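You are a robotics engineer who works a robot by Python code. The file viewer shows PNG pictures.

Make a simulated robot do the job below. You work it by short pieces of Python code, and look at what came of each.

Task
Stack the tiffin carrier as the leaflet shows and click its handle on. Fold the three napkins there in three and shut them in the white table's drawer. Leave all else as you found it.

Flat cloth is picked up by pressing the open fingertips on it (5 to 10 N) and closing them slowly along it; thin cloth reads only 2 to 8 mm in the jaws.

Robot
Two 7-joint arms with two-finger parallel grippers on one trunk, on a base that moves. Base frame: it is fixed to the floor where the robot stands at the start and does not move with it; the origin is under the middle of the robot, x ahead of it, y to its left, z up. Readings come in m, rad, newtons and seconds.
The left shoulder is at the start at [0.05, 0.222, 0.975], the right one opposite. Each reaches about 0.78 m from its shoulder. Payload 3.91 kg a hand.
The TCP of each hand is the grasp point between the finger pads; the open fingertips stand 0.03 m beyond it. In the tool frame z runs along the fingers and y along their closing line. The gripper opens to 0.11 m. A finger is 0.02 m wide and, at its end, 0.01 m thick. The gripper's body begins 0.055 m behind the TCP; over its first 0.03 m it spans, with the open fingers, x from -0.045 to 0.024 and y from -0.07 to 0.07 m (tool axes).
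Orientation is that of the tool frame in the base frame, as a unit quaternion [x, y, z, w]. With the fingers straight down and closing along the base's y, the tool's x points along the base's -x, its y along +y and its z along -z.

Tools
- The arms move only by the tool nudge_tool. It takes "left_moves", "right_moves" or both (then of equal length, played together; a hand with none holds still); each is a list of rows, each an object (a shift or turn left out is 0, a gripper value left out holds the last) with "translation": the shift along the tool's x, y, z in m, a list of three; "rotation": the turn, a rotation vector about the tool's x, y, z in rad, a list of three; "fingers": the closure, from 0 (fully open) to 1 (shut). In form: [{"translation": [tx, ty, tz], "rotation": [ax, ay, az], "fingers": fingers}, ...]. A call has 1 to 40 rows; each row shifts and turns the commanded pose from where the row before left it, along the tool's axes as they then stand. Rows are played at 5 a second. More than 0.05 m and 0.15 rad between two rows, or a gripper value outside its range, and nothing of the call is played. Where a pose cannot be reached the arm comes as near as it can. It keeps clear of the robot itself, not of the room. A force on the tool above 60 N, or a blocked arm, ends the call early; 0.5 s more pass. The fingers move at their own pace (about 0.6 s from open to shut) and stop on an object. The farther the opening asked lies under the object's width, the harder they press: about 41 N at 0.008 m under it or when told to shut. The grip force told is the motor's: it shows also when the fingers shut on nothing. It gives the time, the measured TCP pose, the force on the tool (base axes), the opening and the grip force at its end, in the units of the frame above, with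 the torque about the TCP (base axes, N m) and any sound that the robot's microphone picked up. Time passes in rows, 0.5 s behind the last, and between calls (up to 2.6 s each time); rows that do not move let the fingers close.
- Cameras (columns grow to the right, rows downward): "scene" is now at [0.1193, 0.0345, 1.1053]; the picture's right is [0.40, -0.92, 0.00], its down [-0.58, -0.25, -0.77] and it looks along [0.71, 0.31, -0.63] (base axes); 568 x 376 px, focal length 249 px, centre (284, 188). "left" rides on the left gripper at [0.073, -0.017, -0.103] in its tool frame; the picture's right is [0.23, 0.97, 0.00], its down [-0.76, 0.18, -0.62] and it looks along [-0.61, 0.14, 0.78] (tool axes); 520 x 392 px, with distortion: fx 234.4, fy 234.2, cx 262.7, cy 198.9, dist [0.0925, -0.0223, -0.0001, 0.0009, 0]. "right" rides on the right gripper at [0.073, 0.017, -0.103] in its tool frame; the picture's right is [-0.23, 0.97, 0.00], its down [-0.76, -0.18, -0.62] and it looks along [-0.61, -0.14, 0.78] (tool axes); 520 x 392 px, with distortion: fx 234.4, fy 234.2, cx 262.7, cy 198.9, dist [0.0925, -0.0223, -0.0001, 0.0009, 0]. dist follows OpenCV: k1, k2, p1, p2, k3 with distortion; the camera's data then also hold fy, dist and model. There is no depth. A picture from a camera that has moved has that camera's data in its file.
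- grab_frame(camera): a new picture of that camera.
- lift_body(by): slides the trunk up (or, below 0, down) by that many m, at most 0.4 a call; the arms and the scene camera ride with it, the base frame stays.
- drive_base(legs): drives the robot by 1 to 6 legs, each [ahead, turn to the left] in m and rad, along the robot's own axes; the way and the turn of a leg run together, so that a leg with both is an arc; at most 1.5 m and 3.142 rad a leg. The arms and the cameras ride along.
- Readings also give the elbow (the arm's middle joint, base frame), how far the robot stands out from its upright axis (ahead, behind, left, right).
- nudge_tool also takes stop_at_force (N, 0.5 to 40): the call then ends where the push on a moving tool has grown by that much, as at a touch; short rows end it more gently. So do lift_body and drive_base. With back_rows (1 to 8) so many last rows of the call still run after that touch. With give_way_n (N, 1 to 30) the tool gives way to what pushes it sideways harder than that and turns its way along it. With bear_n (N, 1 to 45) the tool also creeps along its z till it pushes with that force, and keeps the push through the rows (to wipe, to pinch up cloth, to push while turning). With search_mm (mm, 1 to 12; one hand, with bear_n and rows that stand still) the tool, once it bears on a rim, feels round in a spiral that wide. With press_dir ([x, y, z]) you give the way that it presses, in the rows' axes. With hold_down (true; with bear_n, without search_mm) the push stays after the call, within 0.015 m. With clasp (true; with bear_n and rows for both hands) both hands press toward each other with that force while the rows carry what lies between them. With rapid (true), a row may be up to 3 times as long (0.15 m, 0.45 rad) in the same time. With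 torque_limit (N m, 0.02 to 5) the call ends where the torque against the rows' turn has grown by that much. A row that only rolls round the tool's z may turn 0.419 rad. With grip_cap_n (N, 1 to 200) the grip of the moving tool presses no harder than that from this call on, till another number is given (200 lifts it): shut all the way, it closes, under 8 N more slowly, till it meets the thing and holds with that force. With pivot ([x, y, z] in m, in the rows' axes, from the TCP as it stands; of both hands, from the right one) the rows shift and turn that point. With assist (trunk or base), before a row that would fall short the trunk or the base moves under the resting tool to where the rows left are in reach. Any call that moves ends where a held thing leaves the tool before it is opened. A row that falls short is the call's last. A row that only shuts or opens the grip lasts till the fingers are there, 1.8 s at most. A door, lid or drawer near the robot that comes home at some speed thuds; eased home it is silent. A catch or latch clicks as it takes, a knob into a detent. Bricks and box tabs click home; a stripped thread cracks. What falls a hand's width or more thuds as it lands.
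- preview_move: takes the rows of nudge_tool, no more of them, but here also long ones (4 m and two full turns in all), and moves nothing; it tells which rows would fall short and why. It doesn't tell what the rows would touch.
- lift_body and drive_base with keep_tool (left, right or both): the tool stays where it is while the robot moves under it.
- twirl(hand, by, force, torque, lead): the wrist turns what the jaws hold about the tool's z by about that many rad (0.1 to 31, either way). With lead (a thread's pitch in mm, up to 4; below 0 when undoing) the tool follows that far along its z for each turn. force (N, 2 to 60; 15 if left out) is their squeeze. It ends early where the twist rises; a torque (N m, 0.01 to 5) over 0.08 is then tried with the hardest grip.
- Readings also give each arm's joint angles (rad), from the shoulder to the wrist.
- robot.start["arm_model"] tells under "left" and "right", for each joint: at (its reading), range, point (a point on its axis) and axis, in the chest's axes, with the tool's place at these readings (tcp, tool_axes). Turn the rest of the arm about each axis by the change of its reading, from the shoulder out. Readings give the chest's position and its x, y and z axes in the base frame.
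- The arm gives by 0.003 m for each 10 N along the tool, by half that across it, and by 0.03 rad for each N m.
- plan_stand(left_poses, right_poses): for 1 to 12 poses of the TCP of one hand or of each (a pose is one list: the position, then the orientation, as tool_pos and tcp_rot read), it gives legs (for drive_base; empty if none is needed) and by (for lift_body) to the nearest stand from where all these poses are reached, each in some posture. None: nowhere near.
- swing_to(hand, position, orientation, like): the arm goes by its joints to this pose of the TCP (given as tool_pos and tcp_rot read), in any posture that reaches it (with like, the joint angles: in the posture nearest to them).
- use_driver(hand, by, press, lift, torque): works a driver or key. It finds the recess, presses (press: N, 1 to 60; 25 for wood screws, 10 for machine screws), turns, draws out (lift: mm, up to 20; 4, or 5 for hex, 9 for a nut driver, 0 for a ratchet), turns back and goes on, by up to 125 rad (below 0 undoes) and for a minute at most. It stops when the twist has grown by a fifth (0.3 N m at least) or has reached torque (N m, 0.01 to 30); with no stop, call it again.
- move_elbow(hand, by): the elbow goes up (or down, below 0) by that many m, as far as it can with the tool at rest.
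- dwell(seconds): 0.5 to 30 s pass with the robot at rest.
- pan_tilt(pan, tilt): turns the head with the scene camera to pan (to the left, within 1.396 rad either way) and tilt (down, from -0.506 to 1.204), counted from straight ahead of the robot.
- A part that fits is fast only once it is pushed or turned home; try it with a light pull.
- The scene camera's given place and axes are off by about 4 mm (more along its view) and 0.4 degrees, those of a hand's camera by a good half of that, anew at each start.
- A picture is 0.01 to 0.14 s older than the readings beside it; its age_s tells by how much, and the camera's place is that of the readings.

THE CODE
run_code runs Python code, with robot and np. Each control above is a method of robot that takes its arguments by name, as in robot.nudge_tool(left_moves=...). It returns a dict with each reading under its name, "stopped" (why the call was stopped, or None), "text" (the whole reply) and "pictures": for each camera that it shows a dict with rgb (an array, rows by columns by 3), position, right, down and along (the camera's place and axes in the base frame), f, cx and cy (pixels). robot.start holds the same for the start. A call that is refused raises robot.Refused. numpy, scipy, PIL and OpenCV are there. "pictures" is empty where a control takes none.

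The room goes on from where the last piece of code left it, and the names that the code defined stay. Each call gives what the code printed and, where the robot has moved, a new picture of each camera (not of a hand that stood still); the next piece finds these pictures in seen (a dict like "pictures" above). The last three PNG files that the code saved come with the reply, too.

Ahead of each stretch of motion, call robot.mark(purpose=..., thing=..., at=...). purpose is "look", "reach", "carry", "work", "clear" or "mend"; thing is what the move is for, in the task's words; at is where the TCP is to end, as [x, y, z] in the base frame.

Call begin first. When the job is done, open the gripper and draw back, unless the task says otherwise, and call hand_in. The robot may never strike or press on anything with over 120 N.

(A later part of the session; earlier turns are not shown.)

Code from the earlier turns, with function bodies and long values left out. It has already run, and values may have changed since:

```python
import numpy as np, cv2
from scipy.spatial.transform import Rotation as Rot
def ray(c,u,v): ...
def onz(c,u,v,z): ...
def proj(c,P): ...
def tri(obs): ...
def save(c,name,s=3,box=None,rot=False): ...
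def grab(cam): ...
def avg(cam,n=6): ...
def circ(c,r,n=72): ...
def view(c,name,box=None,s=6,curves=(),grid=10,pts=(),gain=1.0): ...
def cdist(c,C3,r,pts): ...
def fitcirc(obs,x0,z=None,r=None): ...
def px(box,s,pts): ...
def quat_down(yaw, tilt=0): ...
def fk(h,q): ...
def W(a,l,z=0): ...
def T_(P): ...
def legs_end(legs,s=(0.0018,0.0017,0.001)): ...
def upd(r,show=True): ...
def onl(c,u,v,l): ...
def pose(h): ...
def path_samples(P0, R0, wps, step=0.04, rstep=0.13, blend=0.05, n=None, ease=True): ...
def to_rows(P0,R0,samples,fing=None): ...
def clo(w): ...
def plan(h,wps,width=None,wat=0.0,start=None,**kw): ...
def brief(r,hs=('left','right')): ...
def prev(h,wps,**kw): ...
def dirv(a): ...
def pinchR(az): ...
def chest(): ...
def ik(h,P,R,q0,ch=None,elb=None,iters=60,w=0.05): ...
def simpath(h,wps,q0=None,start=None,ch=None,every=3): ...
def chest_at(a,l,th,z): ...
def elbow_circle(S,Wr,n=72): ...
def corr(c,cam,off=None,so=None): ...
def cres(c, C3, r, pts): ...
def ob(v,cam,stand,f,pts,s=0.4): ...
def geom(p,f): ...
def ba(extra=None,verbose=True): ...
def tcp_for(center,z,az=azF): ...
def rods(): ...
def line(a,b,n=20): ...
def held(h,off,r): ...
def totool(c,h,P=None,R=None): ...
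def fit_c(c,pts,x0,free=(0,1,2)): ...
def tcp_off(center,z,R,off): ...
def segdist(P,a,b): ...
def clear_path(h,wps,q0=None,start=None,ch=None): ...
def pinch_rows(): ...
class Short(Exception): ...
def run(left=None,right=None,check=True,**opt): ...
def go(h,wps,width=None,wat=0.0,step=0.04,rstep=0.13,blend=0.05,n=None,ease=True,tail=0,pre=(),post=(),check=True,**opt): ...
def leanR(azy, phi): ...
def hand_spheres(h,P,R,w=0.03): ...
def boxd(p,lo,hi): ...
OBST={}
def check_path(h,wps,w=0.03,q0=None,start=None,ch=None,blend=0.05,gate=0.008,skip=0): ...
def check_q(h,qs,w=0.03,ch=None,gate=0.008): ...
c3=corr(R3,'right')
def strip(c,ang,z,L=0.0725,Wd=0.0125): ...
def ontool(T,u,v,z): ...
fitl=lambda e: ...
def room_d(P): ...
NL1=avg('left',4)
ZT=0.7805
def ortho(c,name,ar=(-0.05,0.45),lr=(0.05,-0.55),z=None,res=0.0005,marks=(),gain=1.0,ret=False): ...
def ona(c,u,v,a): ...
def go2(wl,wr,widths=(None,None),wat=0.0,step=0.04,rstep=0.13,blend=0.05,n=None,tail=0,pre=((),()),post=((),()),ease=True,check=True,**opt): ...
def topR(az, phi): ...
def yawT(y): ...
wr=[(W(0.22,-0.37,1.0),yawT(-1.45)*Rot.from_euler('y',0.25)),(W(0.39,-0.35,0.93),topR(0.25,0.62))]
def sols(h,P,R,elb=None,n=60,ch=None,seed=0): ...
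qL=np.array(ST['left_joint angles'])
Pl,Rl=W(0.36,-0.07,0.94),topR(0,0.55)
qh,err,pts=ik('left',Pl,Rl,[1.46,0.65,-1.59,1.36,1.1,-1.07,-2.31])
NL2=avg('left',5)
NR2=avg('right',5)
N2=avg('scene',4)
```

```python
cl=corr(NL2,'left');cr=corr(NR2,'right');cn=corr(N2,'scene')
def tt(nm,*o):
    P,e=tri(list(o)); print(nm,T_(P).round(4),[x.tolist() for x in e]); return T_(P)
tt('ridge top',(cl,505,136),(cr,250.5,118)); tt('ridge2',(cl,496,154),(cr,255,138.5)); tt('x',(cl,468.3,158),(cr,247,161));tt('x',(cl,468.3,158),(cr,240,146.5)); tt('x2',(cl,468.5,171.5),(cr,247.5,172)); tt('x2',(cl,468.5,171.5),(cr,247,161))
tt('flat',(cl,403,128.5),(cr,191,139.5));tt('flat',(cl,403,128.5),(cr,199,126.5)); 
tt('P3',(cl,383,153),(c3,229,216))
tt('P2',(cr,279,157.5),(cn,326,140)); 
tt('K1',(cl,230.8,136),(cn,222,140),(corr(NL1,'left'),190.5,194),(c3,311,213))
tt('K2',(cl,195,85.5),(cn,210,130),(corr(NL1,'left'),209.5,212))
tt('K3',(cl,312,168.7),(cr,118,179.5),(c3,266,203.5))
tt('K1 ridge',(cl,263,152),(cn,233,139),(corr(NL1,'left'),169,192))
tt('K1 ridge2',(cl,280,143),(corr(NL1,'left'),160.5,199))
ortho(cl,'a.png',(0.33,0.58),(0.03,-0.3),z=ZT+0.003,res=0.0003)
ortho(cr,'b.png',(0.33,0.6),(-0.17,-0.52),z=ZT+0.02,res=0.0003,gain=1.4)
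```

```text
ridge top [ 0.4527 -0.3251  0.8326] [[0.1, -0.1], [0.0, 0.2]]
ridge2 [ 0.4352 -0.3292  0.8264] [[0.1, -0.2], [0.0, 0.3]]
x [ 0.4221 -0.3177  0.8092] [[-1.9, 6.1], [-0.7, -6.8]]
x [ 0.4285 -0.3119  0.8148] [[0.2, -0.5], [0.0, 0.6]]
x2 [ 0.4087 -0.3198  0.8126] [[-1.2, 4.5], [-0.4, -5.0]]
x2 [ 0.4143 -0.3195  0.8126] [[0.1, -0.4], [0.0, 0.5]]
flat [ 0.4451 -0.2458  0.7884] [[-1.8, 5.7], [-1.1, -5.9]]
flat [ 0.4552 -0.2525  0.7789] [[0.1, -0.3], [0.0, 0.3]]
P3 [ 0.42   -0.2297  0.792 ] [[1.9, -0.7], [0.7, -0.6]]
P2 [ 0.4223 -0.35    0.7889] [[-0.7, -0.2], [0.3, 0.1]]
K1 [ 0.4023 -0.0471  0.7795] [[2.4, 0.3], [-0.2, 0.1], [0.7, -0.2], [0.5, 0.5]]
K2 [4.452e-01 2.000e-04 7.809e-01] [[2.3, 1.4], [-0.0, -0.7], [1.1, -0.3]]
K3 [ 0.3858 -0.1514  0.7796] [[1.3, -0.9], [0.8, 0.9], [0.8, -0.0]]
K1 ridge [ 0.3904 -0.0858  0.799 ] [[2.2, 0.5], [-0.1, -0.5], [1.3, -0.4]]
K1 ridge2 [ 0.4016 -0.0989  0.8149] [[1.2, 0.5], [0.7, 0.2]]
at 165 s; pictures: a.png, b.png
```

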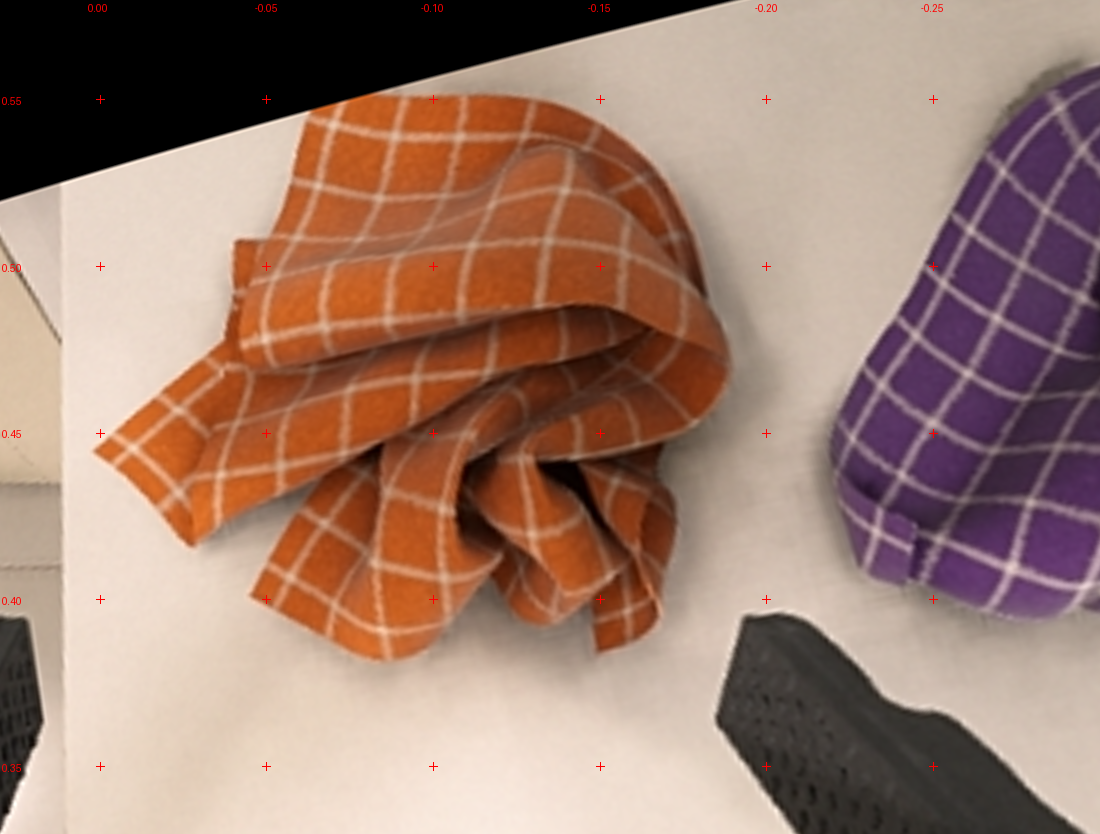

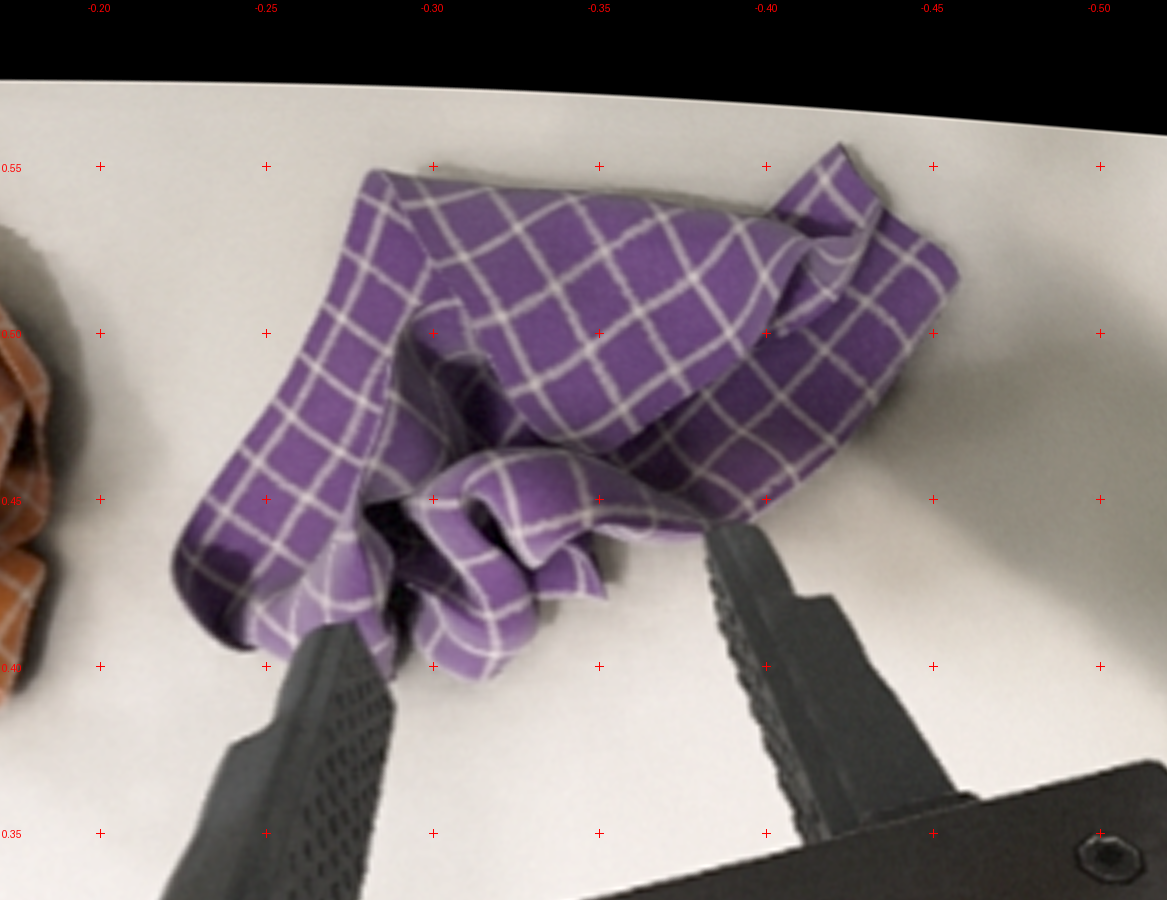

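```python
del OBST['table']
def tip2tcp(Ptip,R): return np.array(Ptip)-0.03*R.apply([0,0,1])
Rg=topR(0.25,0.62); zg=Rg.apply([0,0,1])
Pg=tip2tcp(W(0.418,-0.316,0.791),Rg)
wps=[(Pg-0.03*zg+[0,0,0.03],Rg),(Pg,Rg)]
check_path('right',wps)
r=go('right',wps,width=0.052,step=0.03,blend=0.02)
NR3=avg('right',2)
r=run(right=[{'fingers':0.65},{'fingers':0.8},{'fingers':1.0},{}])
NR4=avg('right',2); view(NR3,'a.png',(130,40,400,260),4,gain=1.4); view(NR4,'b.png',(130,40,400,260),4,gain=1.4)
```

```text
{'shelf': (0.038, 'hand', 0), 'rods': (0.082, 'elbow', 1), 'tiffin': (0.078, 'elbow', 1)} n 8 ikerr 0.0 q [ 1.25  0.1  -1.64  0.79 -2.14  0.75  0.71] elbow [ 0.077 -0.517  1.057]
t 166.6 stopped: None
  right pos [0.8986 0.3007 0.8152] T [ 0.402 -0.321  0.815] z-axis [ 0.504  0.286 -0.815] yaw -2.622 F [-0.8, 0.2, -1.1] M [0.19, 0.01, 0.03] w 0.0515 g 0.1 
     elbowT [ 0.077 -0.515  1.058] q [1.253, 0.093, -1.655, 0.784, -2.122, 0.747, 0.696]
  >> right joints allow a turn about the tool's z of: [2.618, -3.84] | stops so far: 1
t 172.9 stopped: None
  right pos [0.8984 0.3007 0.8148] T [ 0.401 -0.321  0.815] z-axis [ 0.505  0.288 -0.814] yaw -2.621 F [-0.4, 0.3, -0.7] M [0.17, 0.07, 0.05] w 0.0031 g 4.8 
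     elbowT [ 0.077 -0.515  1.058] q [1.253, 0.094, -1.655, 0.784, -2.124, 0.745, 0.698]
  >> right joints allow a turn about the tool's z of: [2.618, -3.84] | stops so far: 1
at 173 s; pictures: scene, right, a.png, b.png
```

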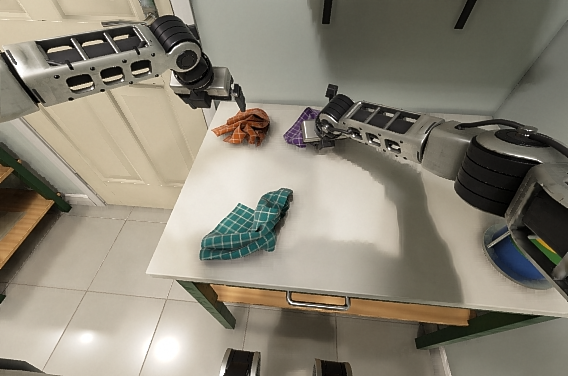

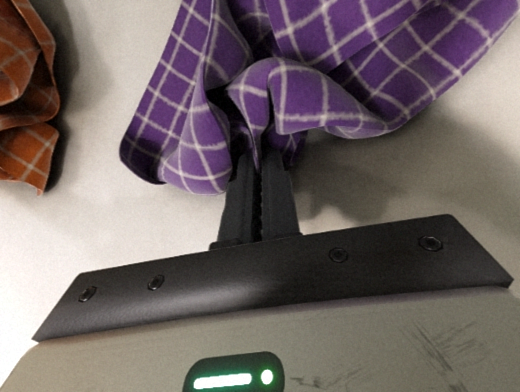

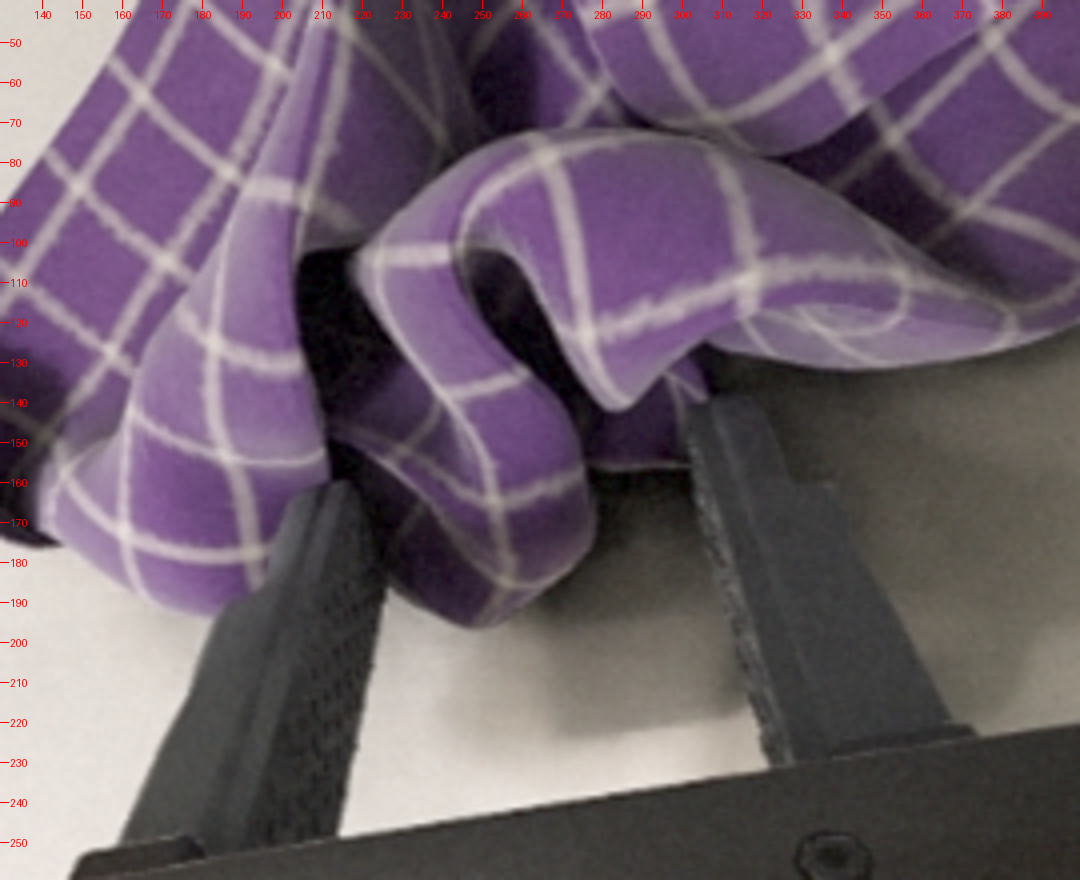

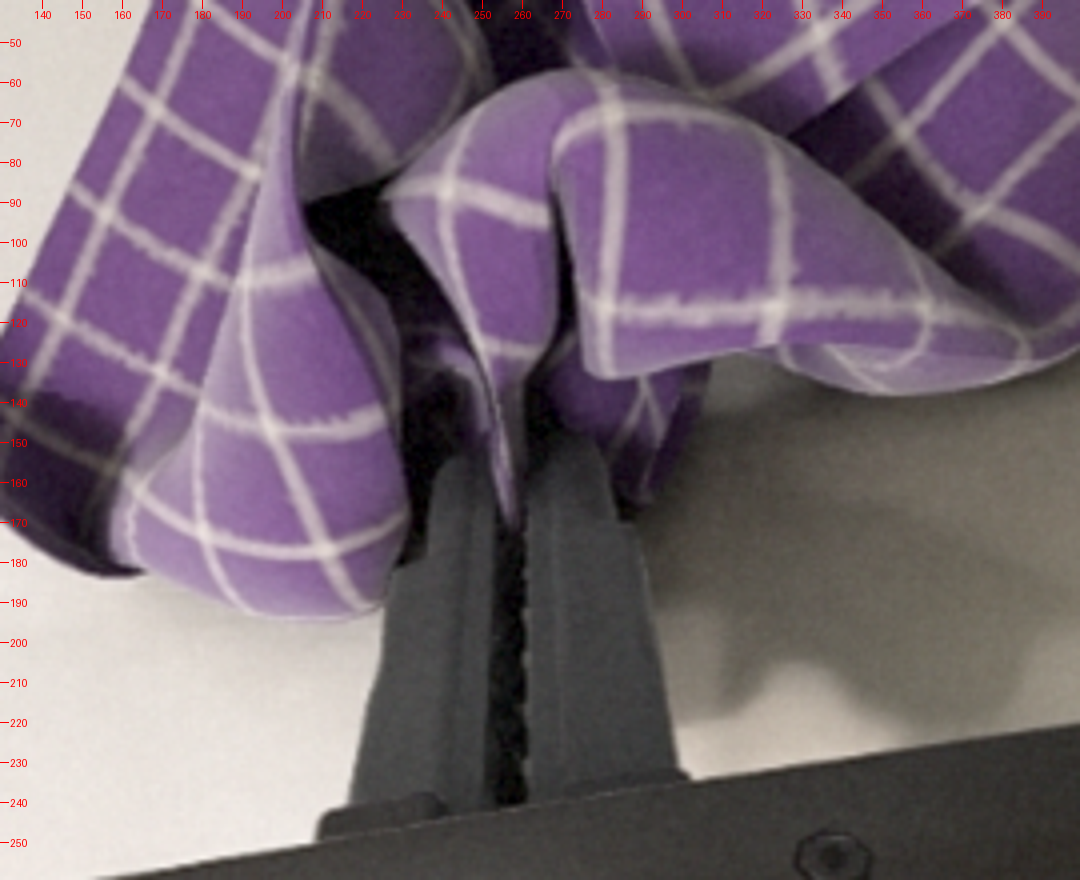

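```python
r=robot.grab_frame(camera='right'); print({k:v for k,v in r.items() if k not in('pictures','text')})
P0,R0=pose('right')
wps=[(W(0.36,-0.335,0.89),Rg),(W(0.25,-0.38,1.02),topR(0.25,0.7)),(W(0.14,-0.42,1.19),topR(0.25,0.8))]
check_path('right',wps)
robot.mark(purpose="carry",thing="purple napkin",at=W(0.2,-0.52,0.85).round(3).tolist())
r=go('right',wps,step=0.035)
N3=avg('scene',4); view(N3,'a.png',(250,0,520,300),4)
```

```text
{'stopped': None, 'taken': ''}
{'shelf': (0.06, 'hand', 7), 'rail': (0.069, 'elbow', 23), 'rods': (0.069, 'elbow', 5), 'tiffin': (0.06, 'elbow', 7), 'rail_any': (0.06, 'elbow', 22)} n 25 ikerr 0.0 q [ 1.96  0.89 -1.27  2.29 -1.72  1.55  1.17] elbow [-0.022 -0.727  1.235]
t 176.5 stopped: None
  right pos [0.6703 0.1387 1.1901] T [ 0.139 -0.417  1.19 ] z-axis [ 0.628  0.348 -0.696] yaw -2.627 F [-1.5, -0.6, -2.5] M [0.33, -0.12, 0.11] w 0.0023 g 40.8 
     elbowT [-0.019 -0.724  1.238] q [1.97, 0.878, -1.272, 2.292, -1.719, 1.56, 1.182]
  >> right joints allow a turn about the tool's z of: [1.745, -4.189] | stops so far: 1
at 177 s; pictures: scene, right, a.png
```

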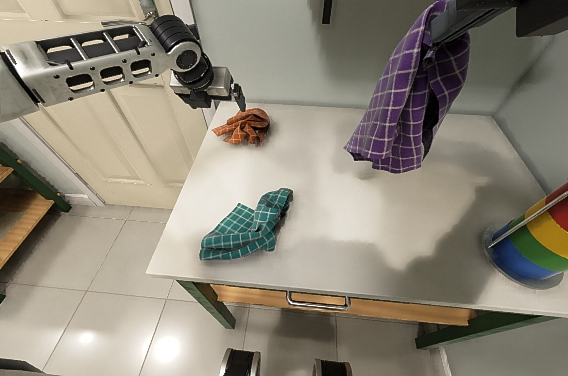

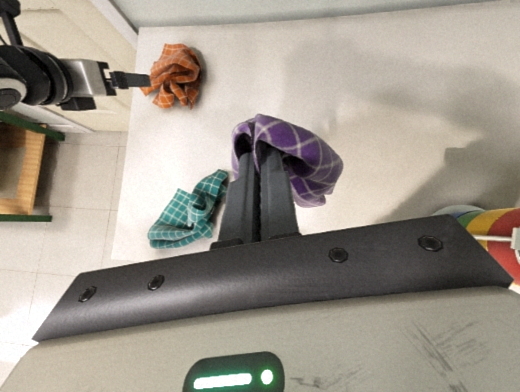

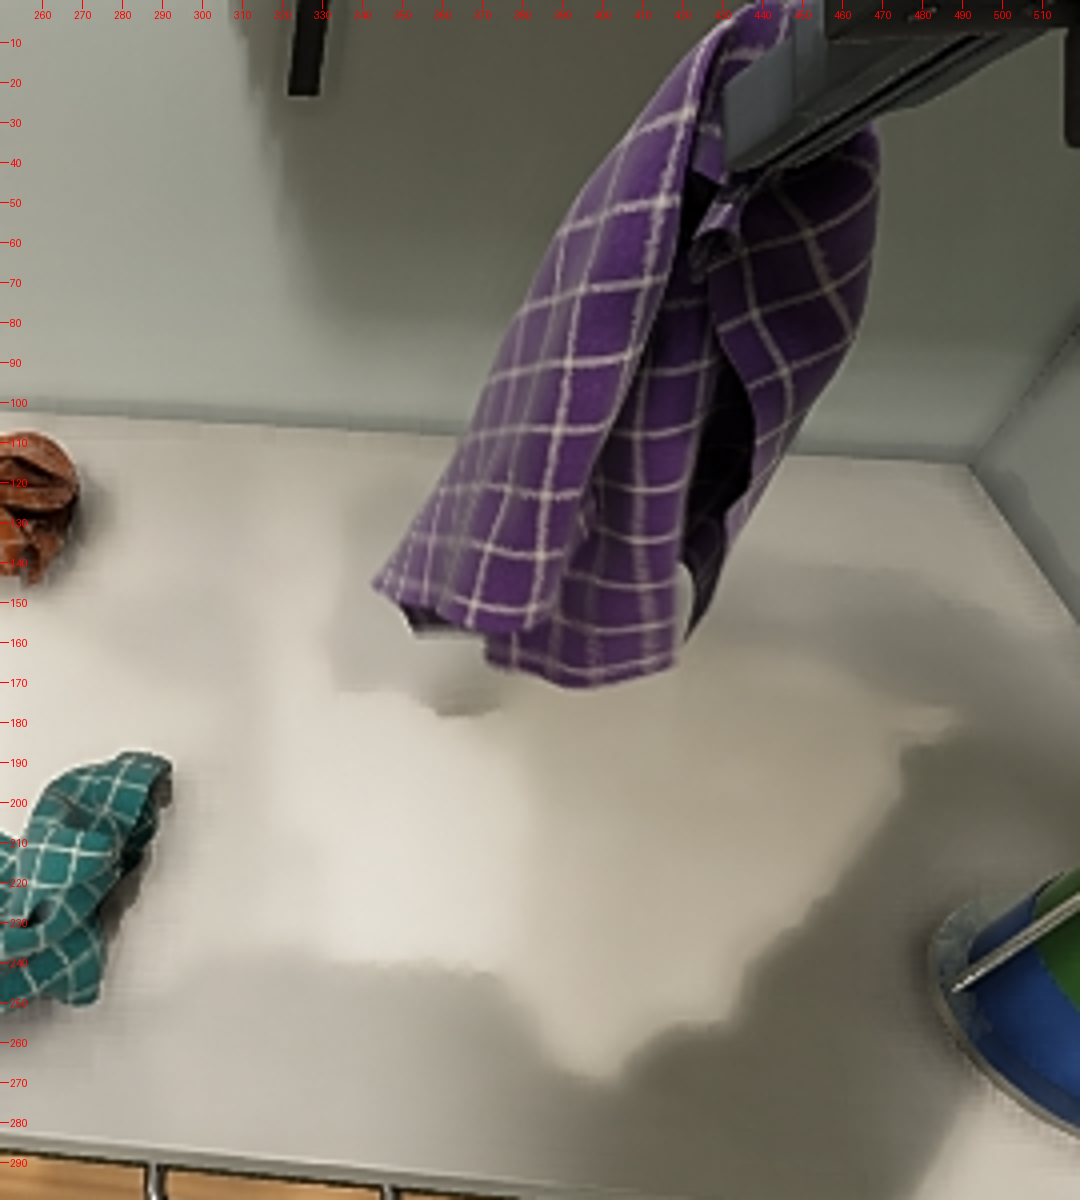

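```python
PA,RA=pose('right')
wps=[(W(0.06,-0.36,1.18),topR(0.25,0.5))]
check_path('right',wps)
r=go('right',wps,step=0.025)
N4=avg('scene',4); NR5=avg('right',3); PB,RB=pose('right'); view(N4,'a.png',(270,0,540,300),4,gain=1.3)
```

```text
{'rail': (0.08, 'elbow', 0), 'rail_any': (0.07, 'elbow', 0)} n 6 ikerr 0.0 q [ 2.07  0.6  -1.24  2.24 -1.36  1.71  1.45] elbow [ 0.016 -0.66   1.282]
t 180.5 stopped: None
  right pos [0.579  0.1737 1.1805] T [ 0.06 -0.36  1.18] z-axis [ 0.419  0.235 -0.877] yaw -2.632 F [0.5, -0.4, -1.6] M [0.25, 0.14, 0.03] w 0.0023 g 40.7 
     elbowT [ 0.017 -0.658  1.28 ] q [2.063, 0.595, -1.225, 2.239, -1.36, 1.723, 1.457]
  >> right joints allow a turn about the tool's z of: [1.571, -4.363] | stops so far: 1
at 181 s; pictures: scene, right, a.png
```

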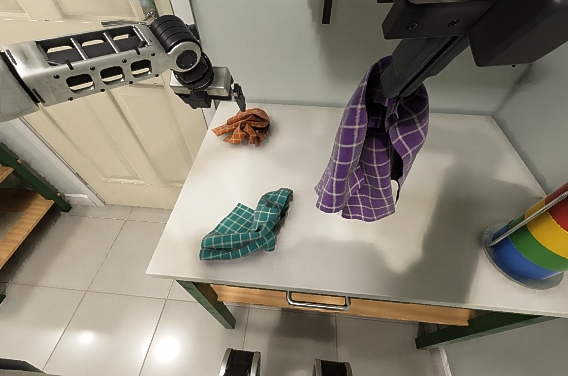

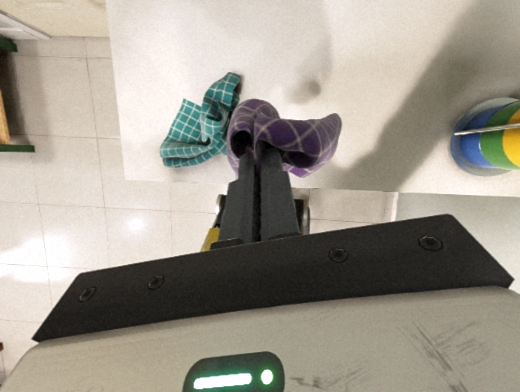

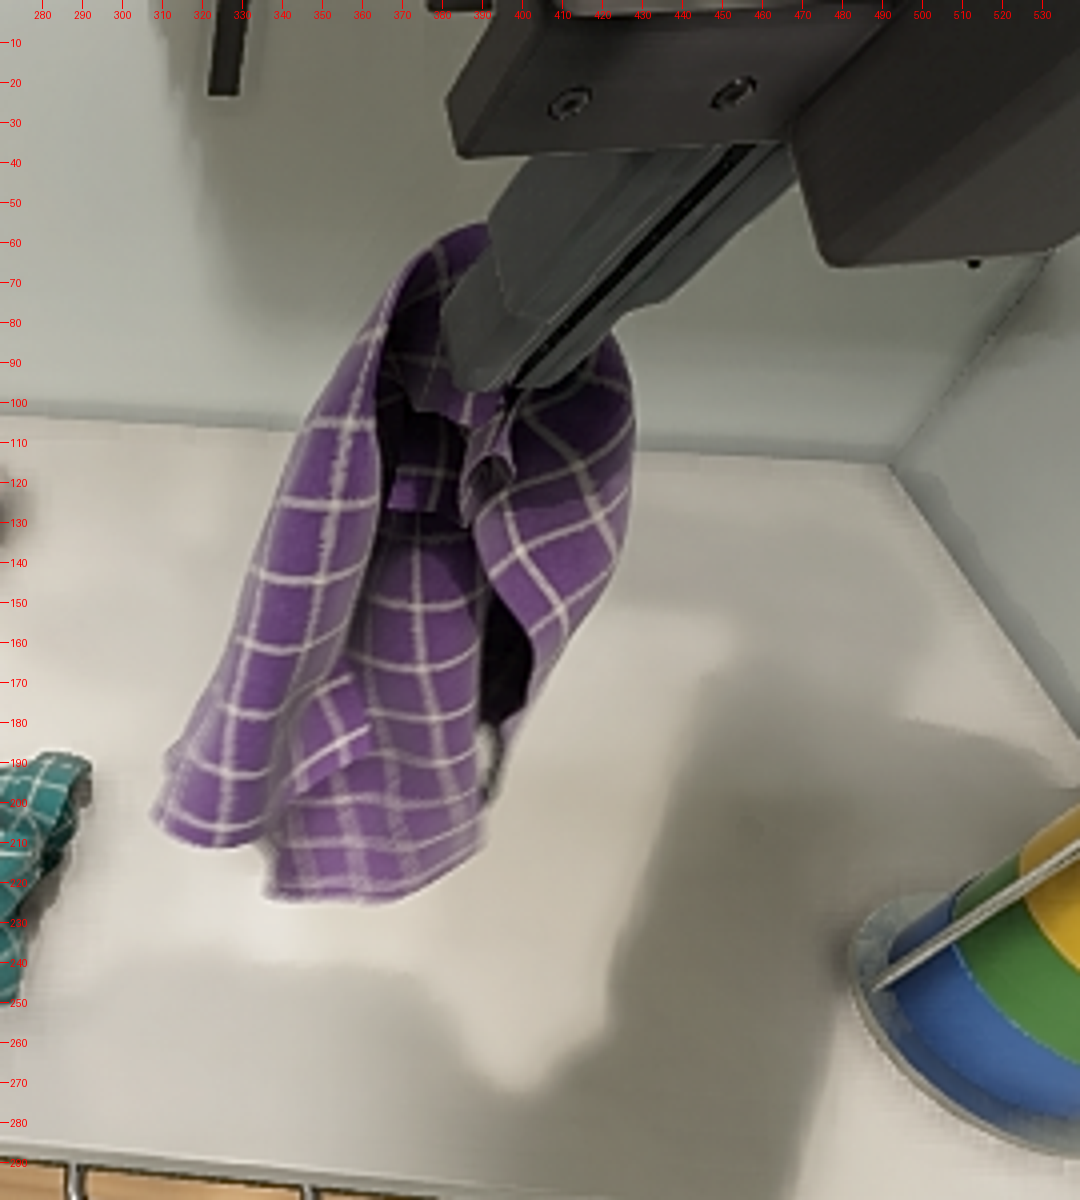

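```python
tA=PA+0.03*RA.apply([0,0,1]); tB=PB+0.03*RB.apply([0,0,1]); print(T_(tA),T_(tB))
cA=corr(N3,'scene'); cA=dict(cA); cA['position']=cA['position']+(tB-tA); cB=corr(N4,'scene')
tt('low corner',(cA,371,165.5),(cB,335.5,224)); tt('right end',(cA,419,165),(cB,390,213)); tt('cone',(cA,385,152),(cB,324,207))
o,d=ray(cB,335.5,224)
for z in (0.86,0.89,0.92,0.95): print(z,T_(o+d*(z-o[2])/d[2]).round(3))
cR=corr(NR5,'right'); print(T_(onz(cR,311,88,ZT)),T_(onz(corr(N3,'scene'),365,176,ZT)))
```

```text
[ 0.15978868 -0.41210721  1.16921723] [ 0.07391604 -0.35602525  1.15419756]
low corner [ 0.0245 -0.3268  0.9984] [[2.6, 1.3], [-2.8, -1.7]]
right end [ 0.0704 -0.4147  0.9627] [[0.6, 0.3], [-0.6, -0.3]]
cone [-0.0013 -0.3139  1.0579] [[-5.2, -5.1], [5.7, 6.2]]
0.86 [ 0.105 -0.355  0.86 ]
0.89 [ 0.087 -0.35   0.89 ]
0.92 [ 0.069 -0.344  0.92 ]
0.95 [ 0.051 -0.339  0.95 ]
[ 0.21223349 -0.41103269  0.7805    ] [ 0.30337382 -0.45001066  0.7805    ]
at 181 s; pictures: none, as the robot has not moved
```

```python
wps=[(W(0.04,-0.415,1.11),topR(0.2,0.4)),(W(0.14,-0.43,0.99),topR(0.2,0.4)),(W(0.28,-0.45,0.845),topR(0.2,0.5))]
check_path('right',wps)
r=go('right',wps,step=0.025,blend=0.03)
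N5=avg('scene',4); NR6=avg('right',3); view(N5,'a.png',(290,120,480,290),6,gain=1.3)
```

```text
{'rail': (0.061, 'elbow', 11), 'rods': (0.055, 'fore', 23), 'tiffin': (0.044, 'elbow', 23), 'rail_any': (0.051, 'elbow', 10)} n 24 ikerr 0.0 q [ 1.32  0.72 -1.7   1.67 -2.22  0.98  0.97] elbow [ 0.023 -0.689  1.092]
t 187.5 stopped: None
  right pos [0.8145 0.1453 0.8446] T [ 0.28  -0.449  0.845] z-axis [ 0.423  0.222 -0.878] yaw -2.673 F [-0.3, -1.2, -1.2] M [0.43, 0.02, 0.09] w 0.0023 g 41.1 
     elbowT [ 0.024 -0.688  1.094] q [1.332, 0.719, -1.71, 1.669, -2.203, 0.969, 0.972]
  >> right joints allow a turn about the tool's z of: [2.793, -4.363] | stops so far: 1
at 188 s; pictures: scene, right, a.png
```

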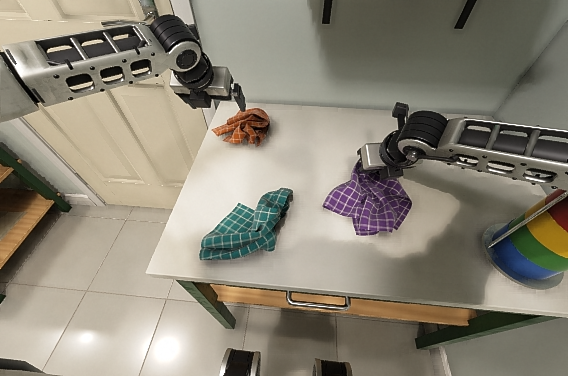

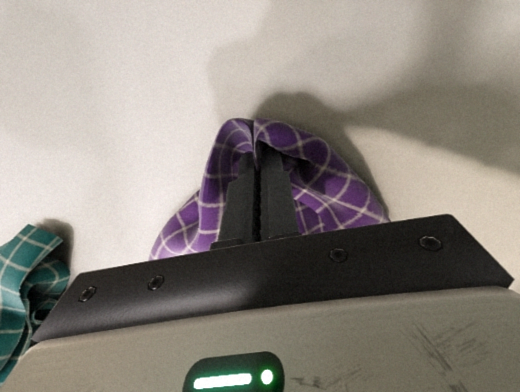

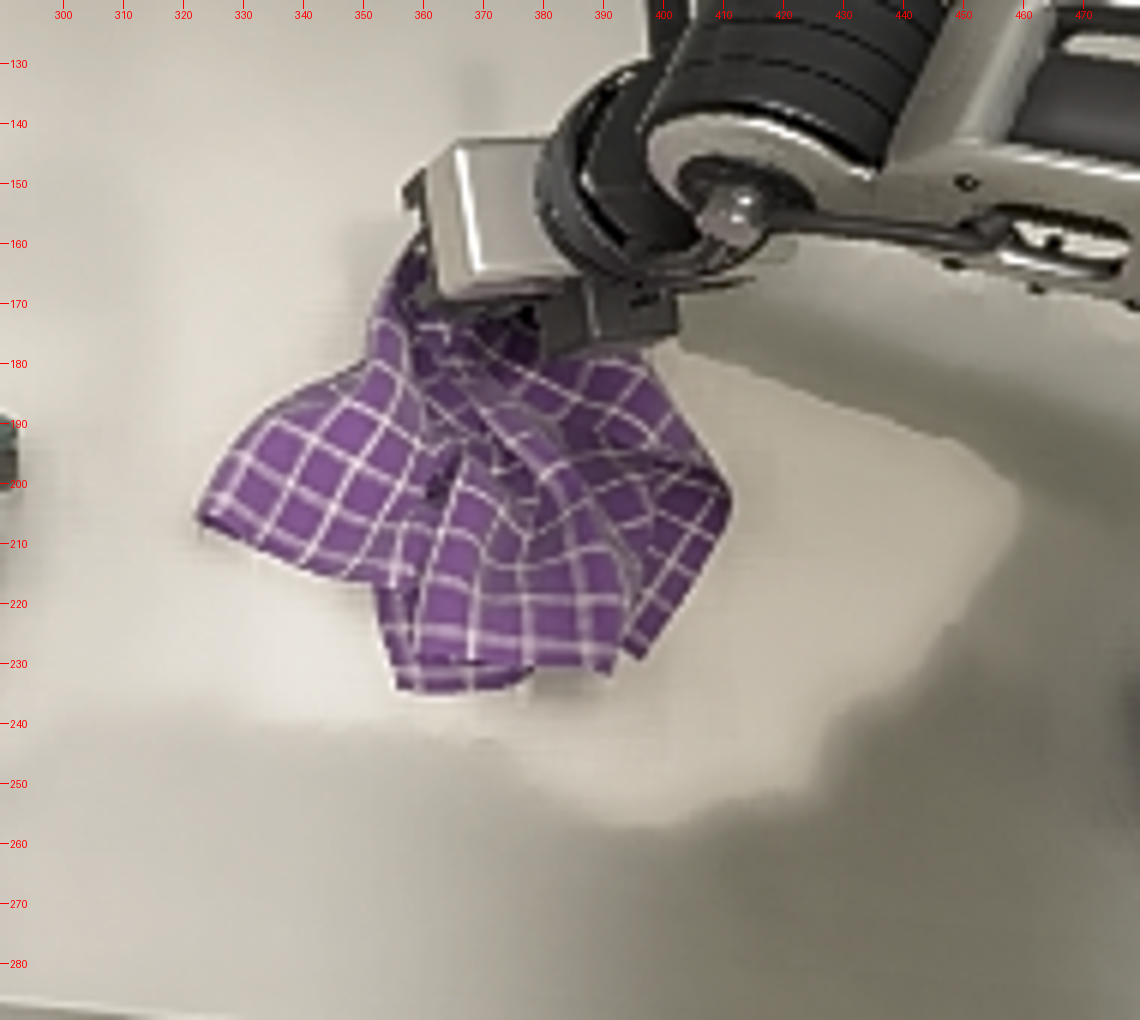

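```python
P0,R0=pose('right'); z0=R0.apply([0,0,1])
robot.mark(purpose="clear",thing="purple napkin",at=W(0.08,-0.42,0.96).round(3).tolist())
wr=[(P0-0.05*z0+[0,0,0.02],R0),(W(0.10,-0.42,0.97),topR(0.1,0.45))]
check_path('right',wr)
r=go('right',wr,pre=[{'fingers':clo(0.035)},{}],step=0.035,blend=0.03)
NR7=avg('right',4); N6=avg('scene',4)
ortho(corr(NR7,'right'),'a.png',(0.05,0.40),(-0.25,-0.62),z=ZT+0.003,res=0.00033,gain=1.3)
```

```text
{'rail': (0.065, 'elbow', 9), 'rods': (0.058, 'fore', 0), 'tiffin': (0.047, 'elbow', 0), 'rail_any': (0.055, 'elbow', 9)} n 13 ikerr 0.0 q [ 1.55  0.84 -1.6   2.45 -2.06  1.52  1.52] elbow [ 0.007 -0.717  1.148]
t 194.9 stopped: None
  right pos [0.6333 0.1274 0.9697] T [ 0.1   -0.418  0.97 ] z-axis [ 0.409  0.149 -0.901] yaw -2.778 F [-0.2, -0.2, -0.5] M [0.19, 0.09, -0.04] w 0.0355 g 0.1 
     elbowT [ 0.009 -0.714  1.146] q [1.546, 0.833, -1.597, 2.442, -2.065, 1.536, 1.522]
  >> right joints allow a turn about the tool's z of: [1.571, -4.887] | stops so far: 1
at 195 s; pictures: scene, right, a.png
```

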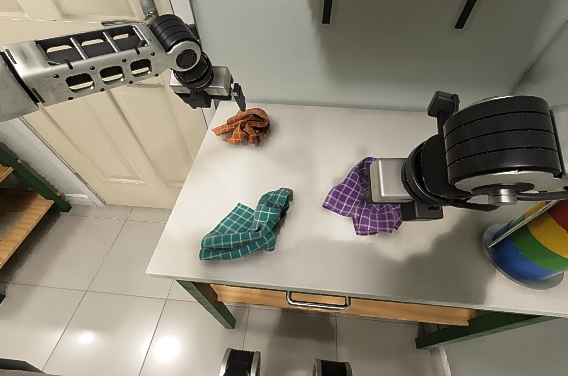

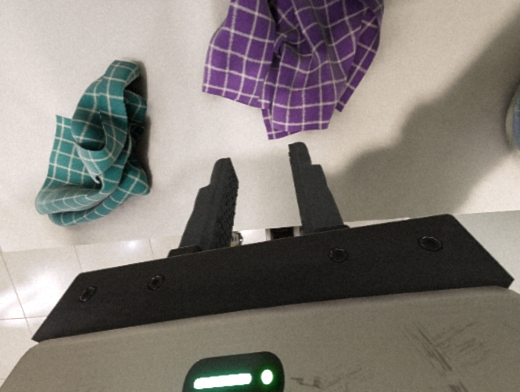

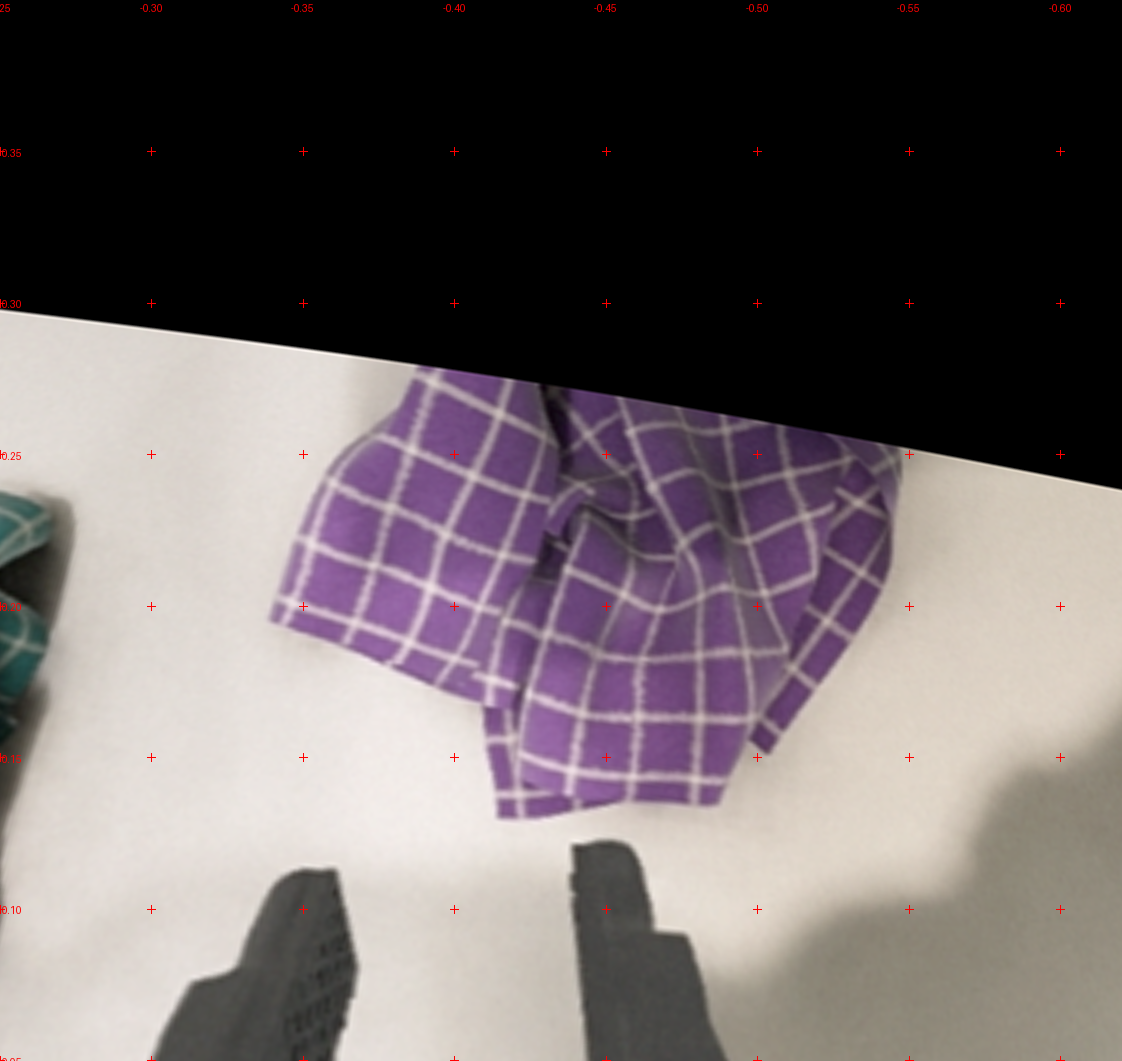

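```python
def edge2tcp(Pe,R):  # TCP that puts the lowest fingertip edge at Pe
    x=R.apply([1,0,0]); s=-0.01*np.sign(x[2]) if abs(x[2])>0.03 else 0
    return np.array(Pe)-R.apply([s,0,0.03])
Rg=topR(0.1,0.35)
Pg=edge2tcp(W(0.403,-0.071,ZT),Rg); print(T_(Pg))
wps=[(Pg+[0,0,0.03],Rg)]
check_path('left',wps+[(Pg,Rg)])
robot.mark(purpose="reach",thing="orange napkin",at=Pg.round(3).tolist())
r=go('left',wps,width=0.036,step=0.035)
NL3=avg('left',4)
def finger_marks(P,R,w):
    out=[]
    for sg in (-1,1):
        k=[(-0.01,sg*w/2),(0.01,sg*w/2),(0.01,sg*(w/2+0.01)),(-0.01,sg*(w/2+0.01)),(-0.01,sg*w/2)]
        out.append(np.array([P+R.apply([x,y,0.03]) for x,y in k]))
    return out
view(corr(NL3,'left'),'a.png',(150,40,400,240),5,curves=finger_marks(Pg,Rg,0.036)+finger_marks(*pose('left'),0.036),gain=1.2)
```

```text
[ 0.40211126 -0.07108917  0.81211016]
{} n 8 ikerr 0.0 q [ 1.27  0.3  -1.55  0.66  1.26 -1.   -2.59] elbow [0.072 0.006 1.068]
t 197.0 stopped: None
  left pos [0.8345 0.5423 0.8428] T [ 0.403 -0.071  0.843] z-axis [ 0.321  0.12  -0.94 ] yaw -2.784 F [-2.0, -0.3, 0.8] M [-0.11, -0.47, -0.06] w 0.0359 g 0.0 
     elbowT [0.072 0.018 1.081] q [1.318, 0.34, -1.522, 0.745, 1.244, -1.07, -2.571]
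  >> left joints allow a turn about the tool's z of: [0.349, -5.76] | stops so far: 1
at 197 s; pictures: scene, left, a.png
```

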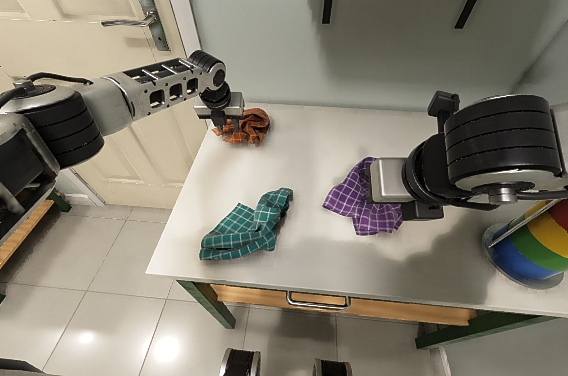

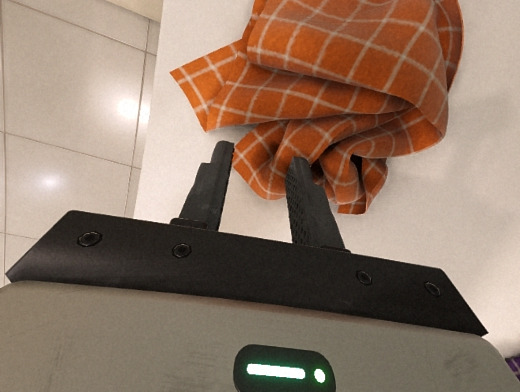

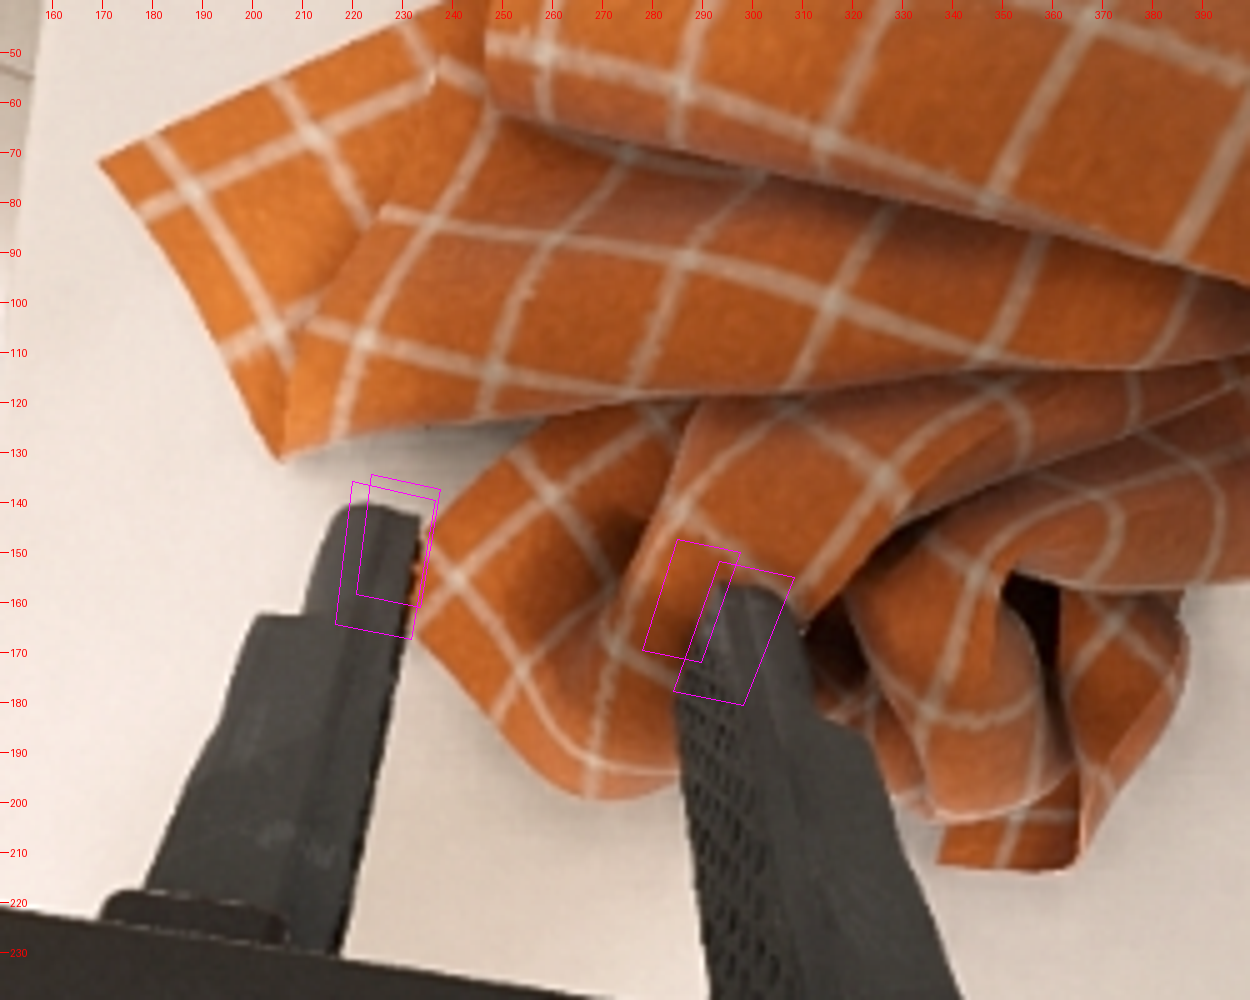

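```python
TR=totool(corr(grab('right'),'right'),'right'); TL=totool(corr(NL3,'left'),'left')
I=Rot.identity(); Z3=np.zeros(3)
a=dict(TR); a['rgb']=NR7['rgb']; view(a,'a.png',(190,125,330,200),8,curves=finger_marks(Z3,I,0.0355),gain=1.6)
b=dict(TL); b['rgb']=NL3['rgb']; view(b,'b.png',(190,125,330,200),8,curves=finger_marks(Z3,I,0.0359),gain=1.6)
b=dict(TL); b['rgb']=NL2['rgb']; view(b,'c.png',(110,115,400,215),5,curves=finger_marks(Z3,I,0.11),gain=1.4)
```

```text
at 197 s; pictures: a.png, b.png, c.png
```

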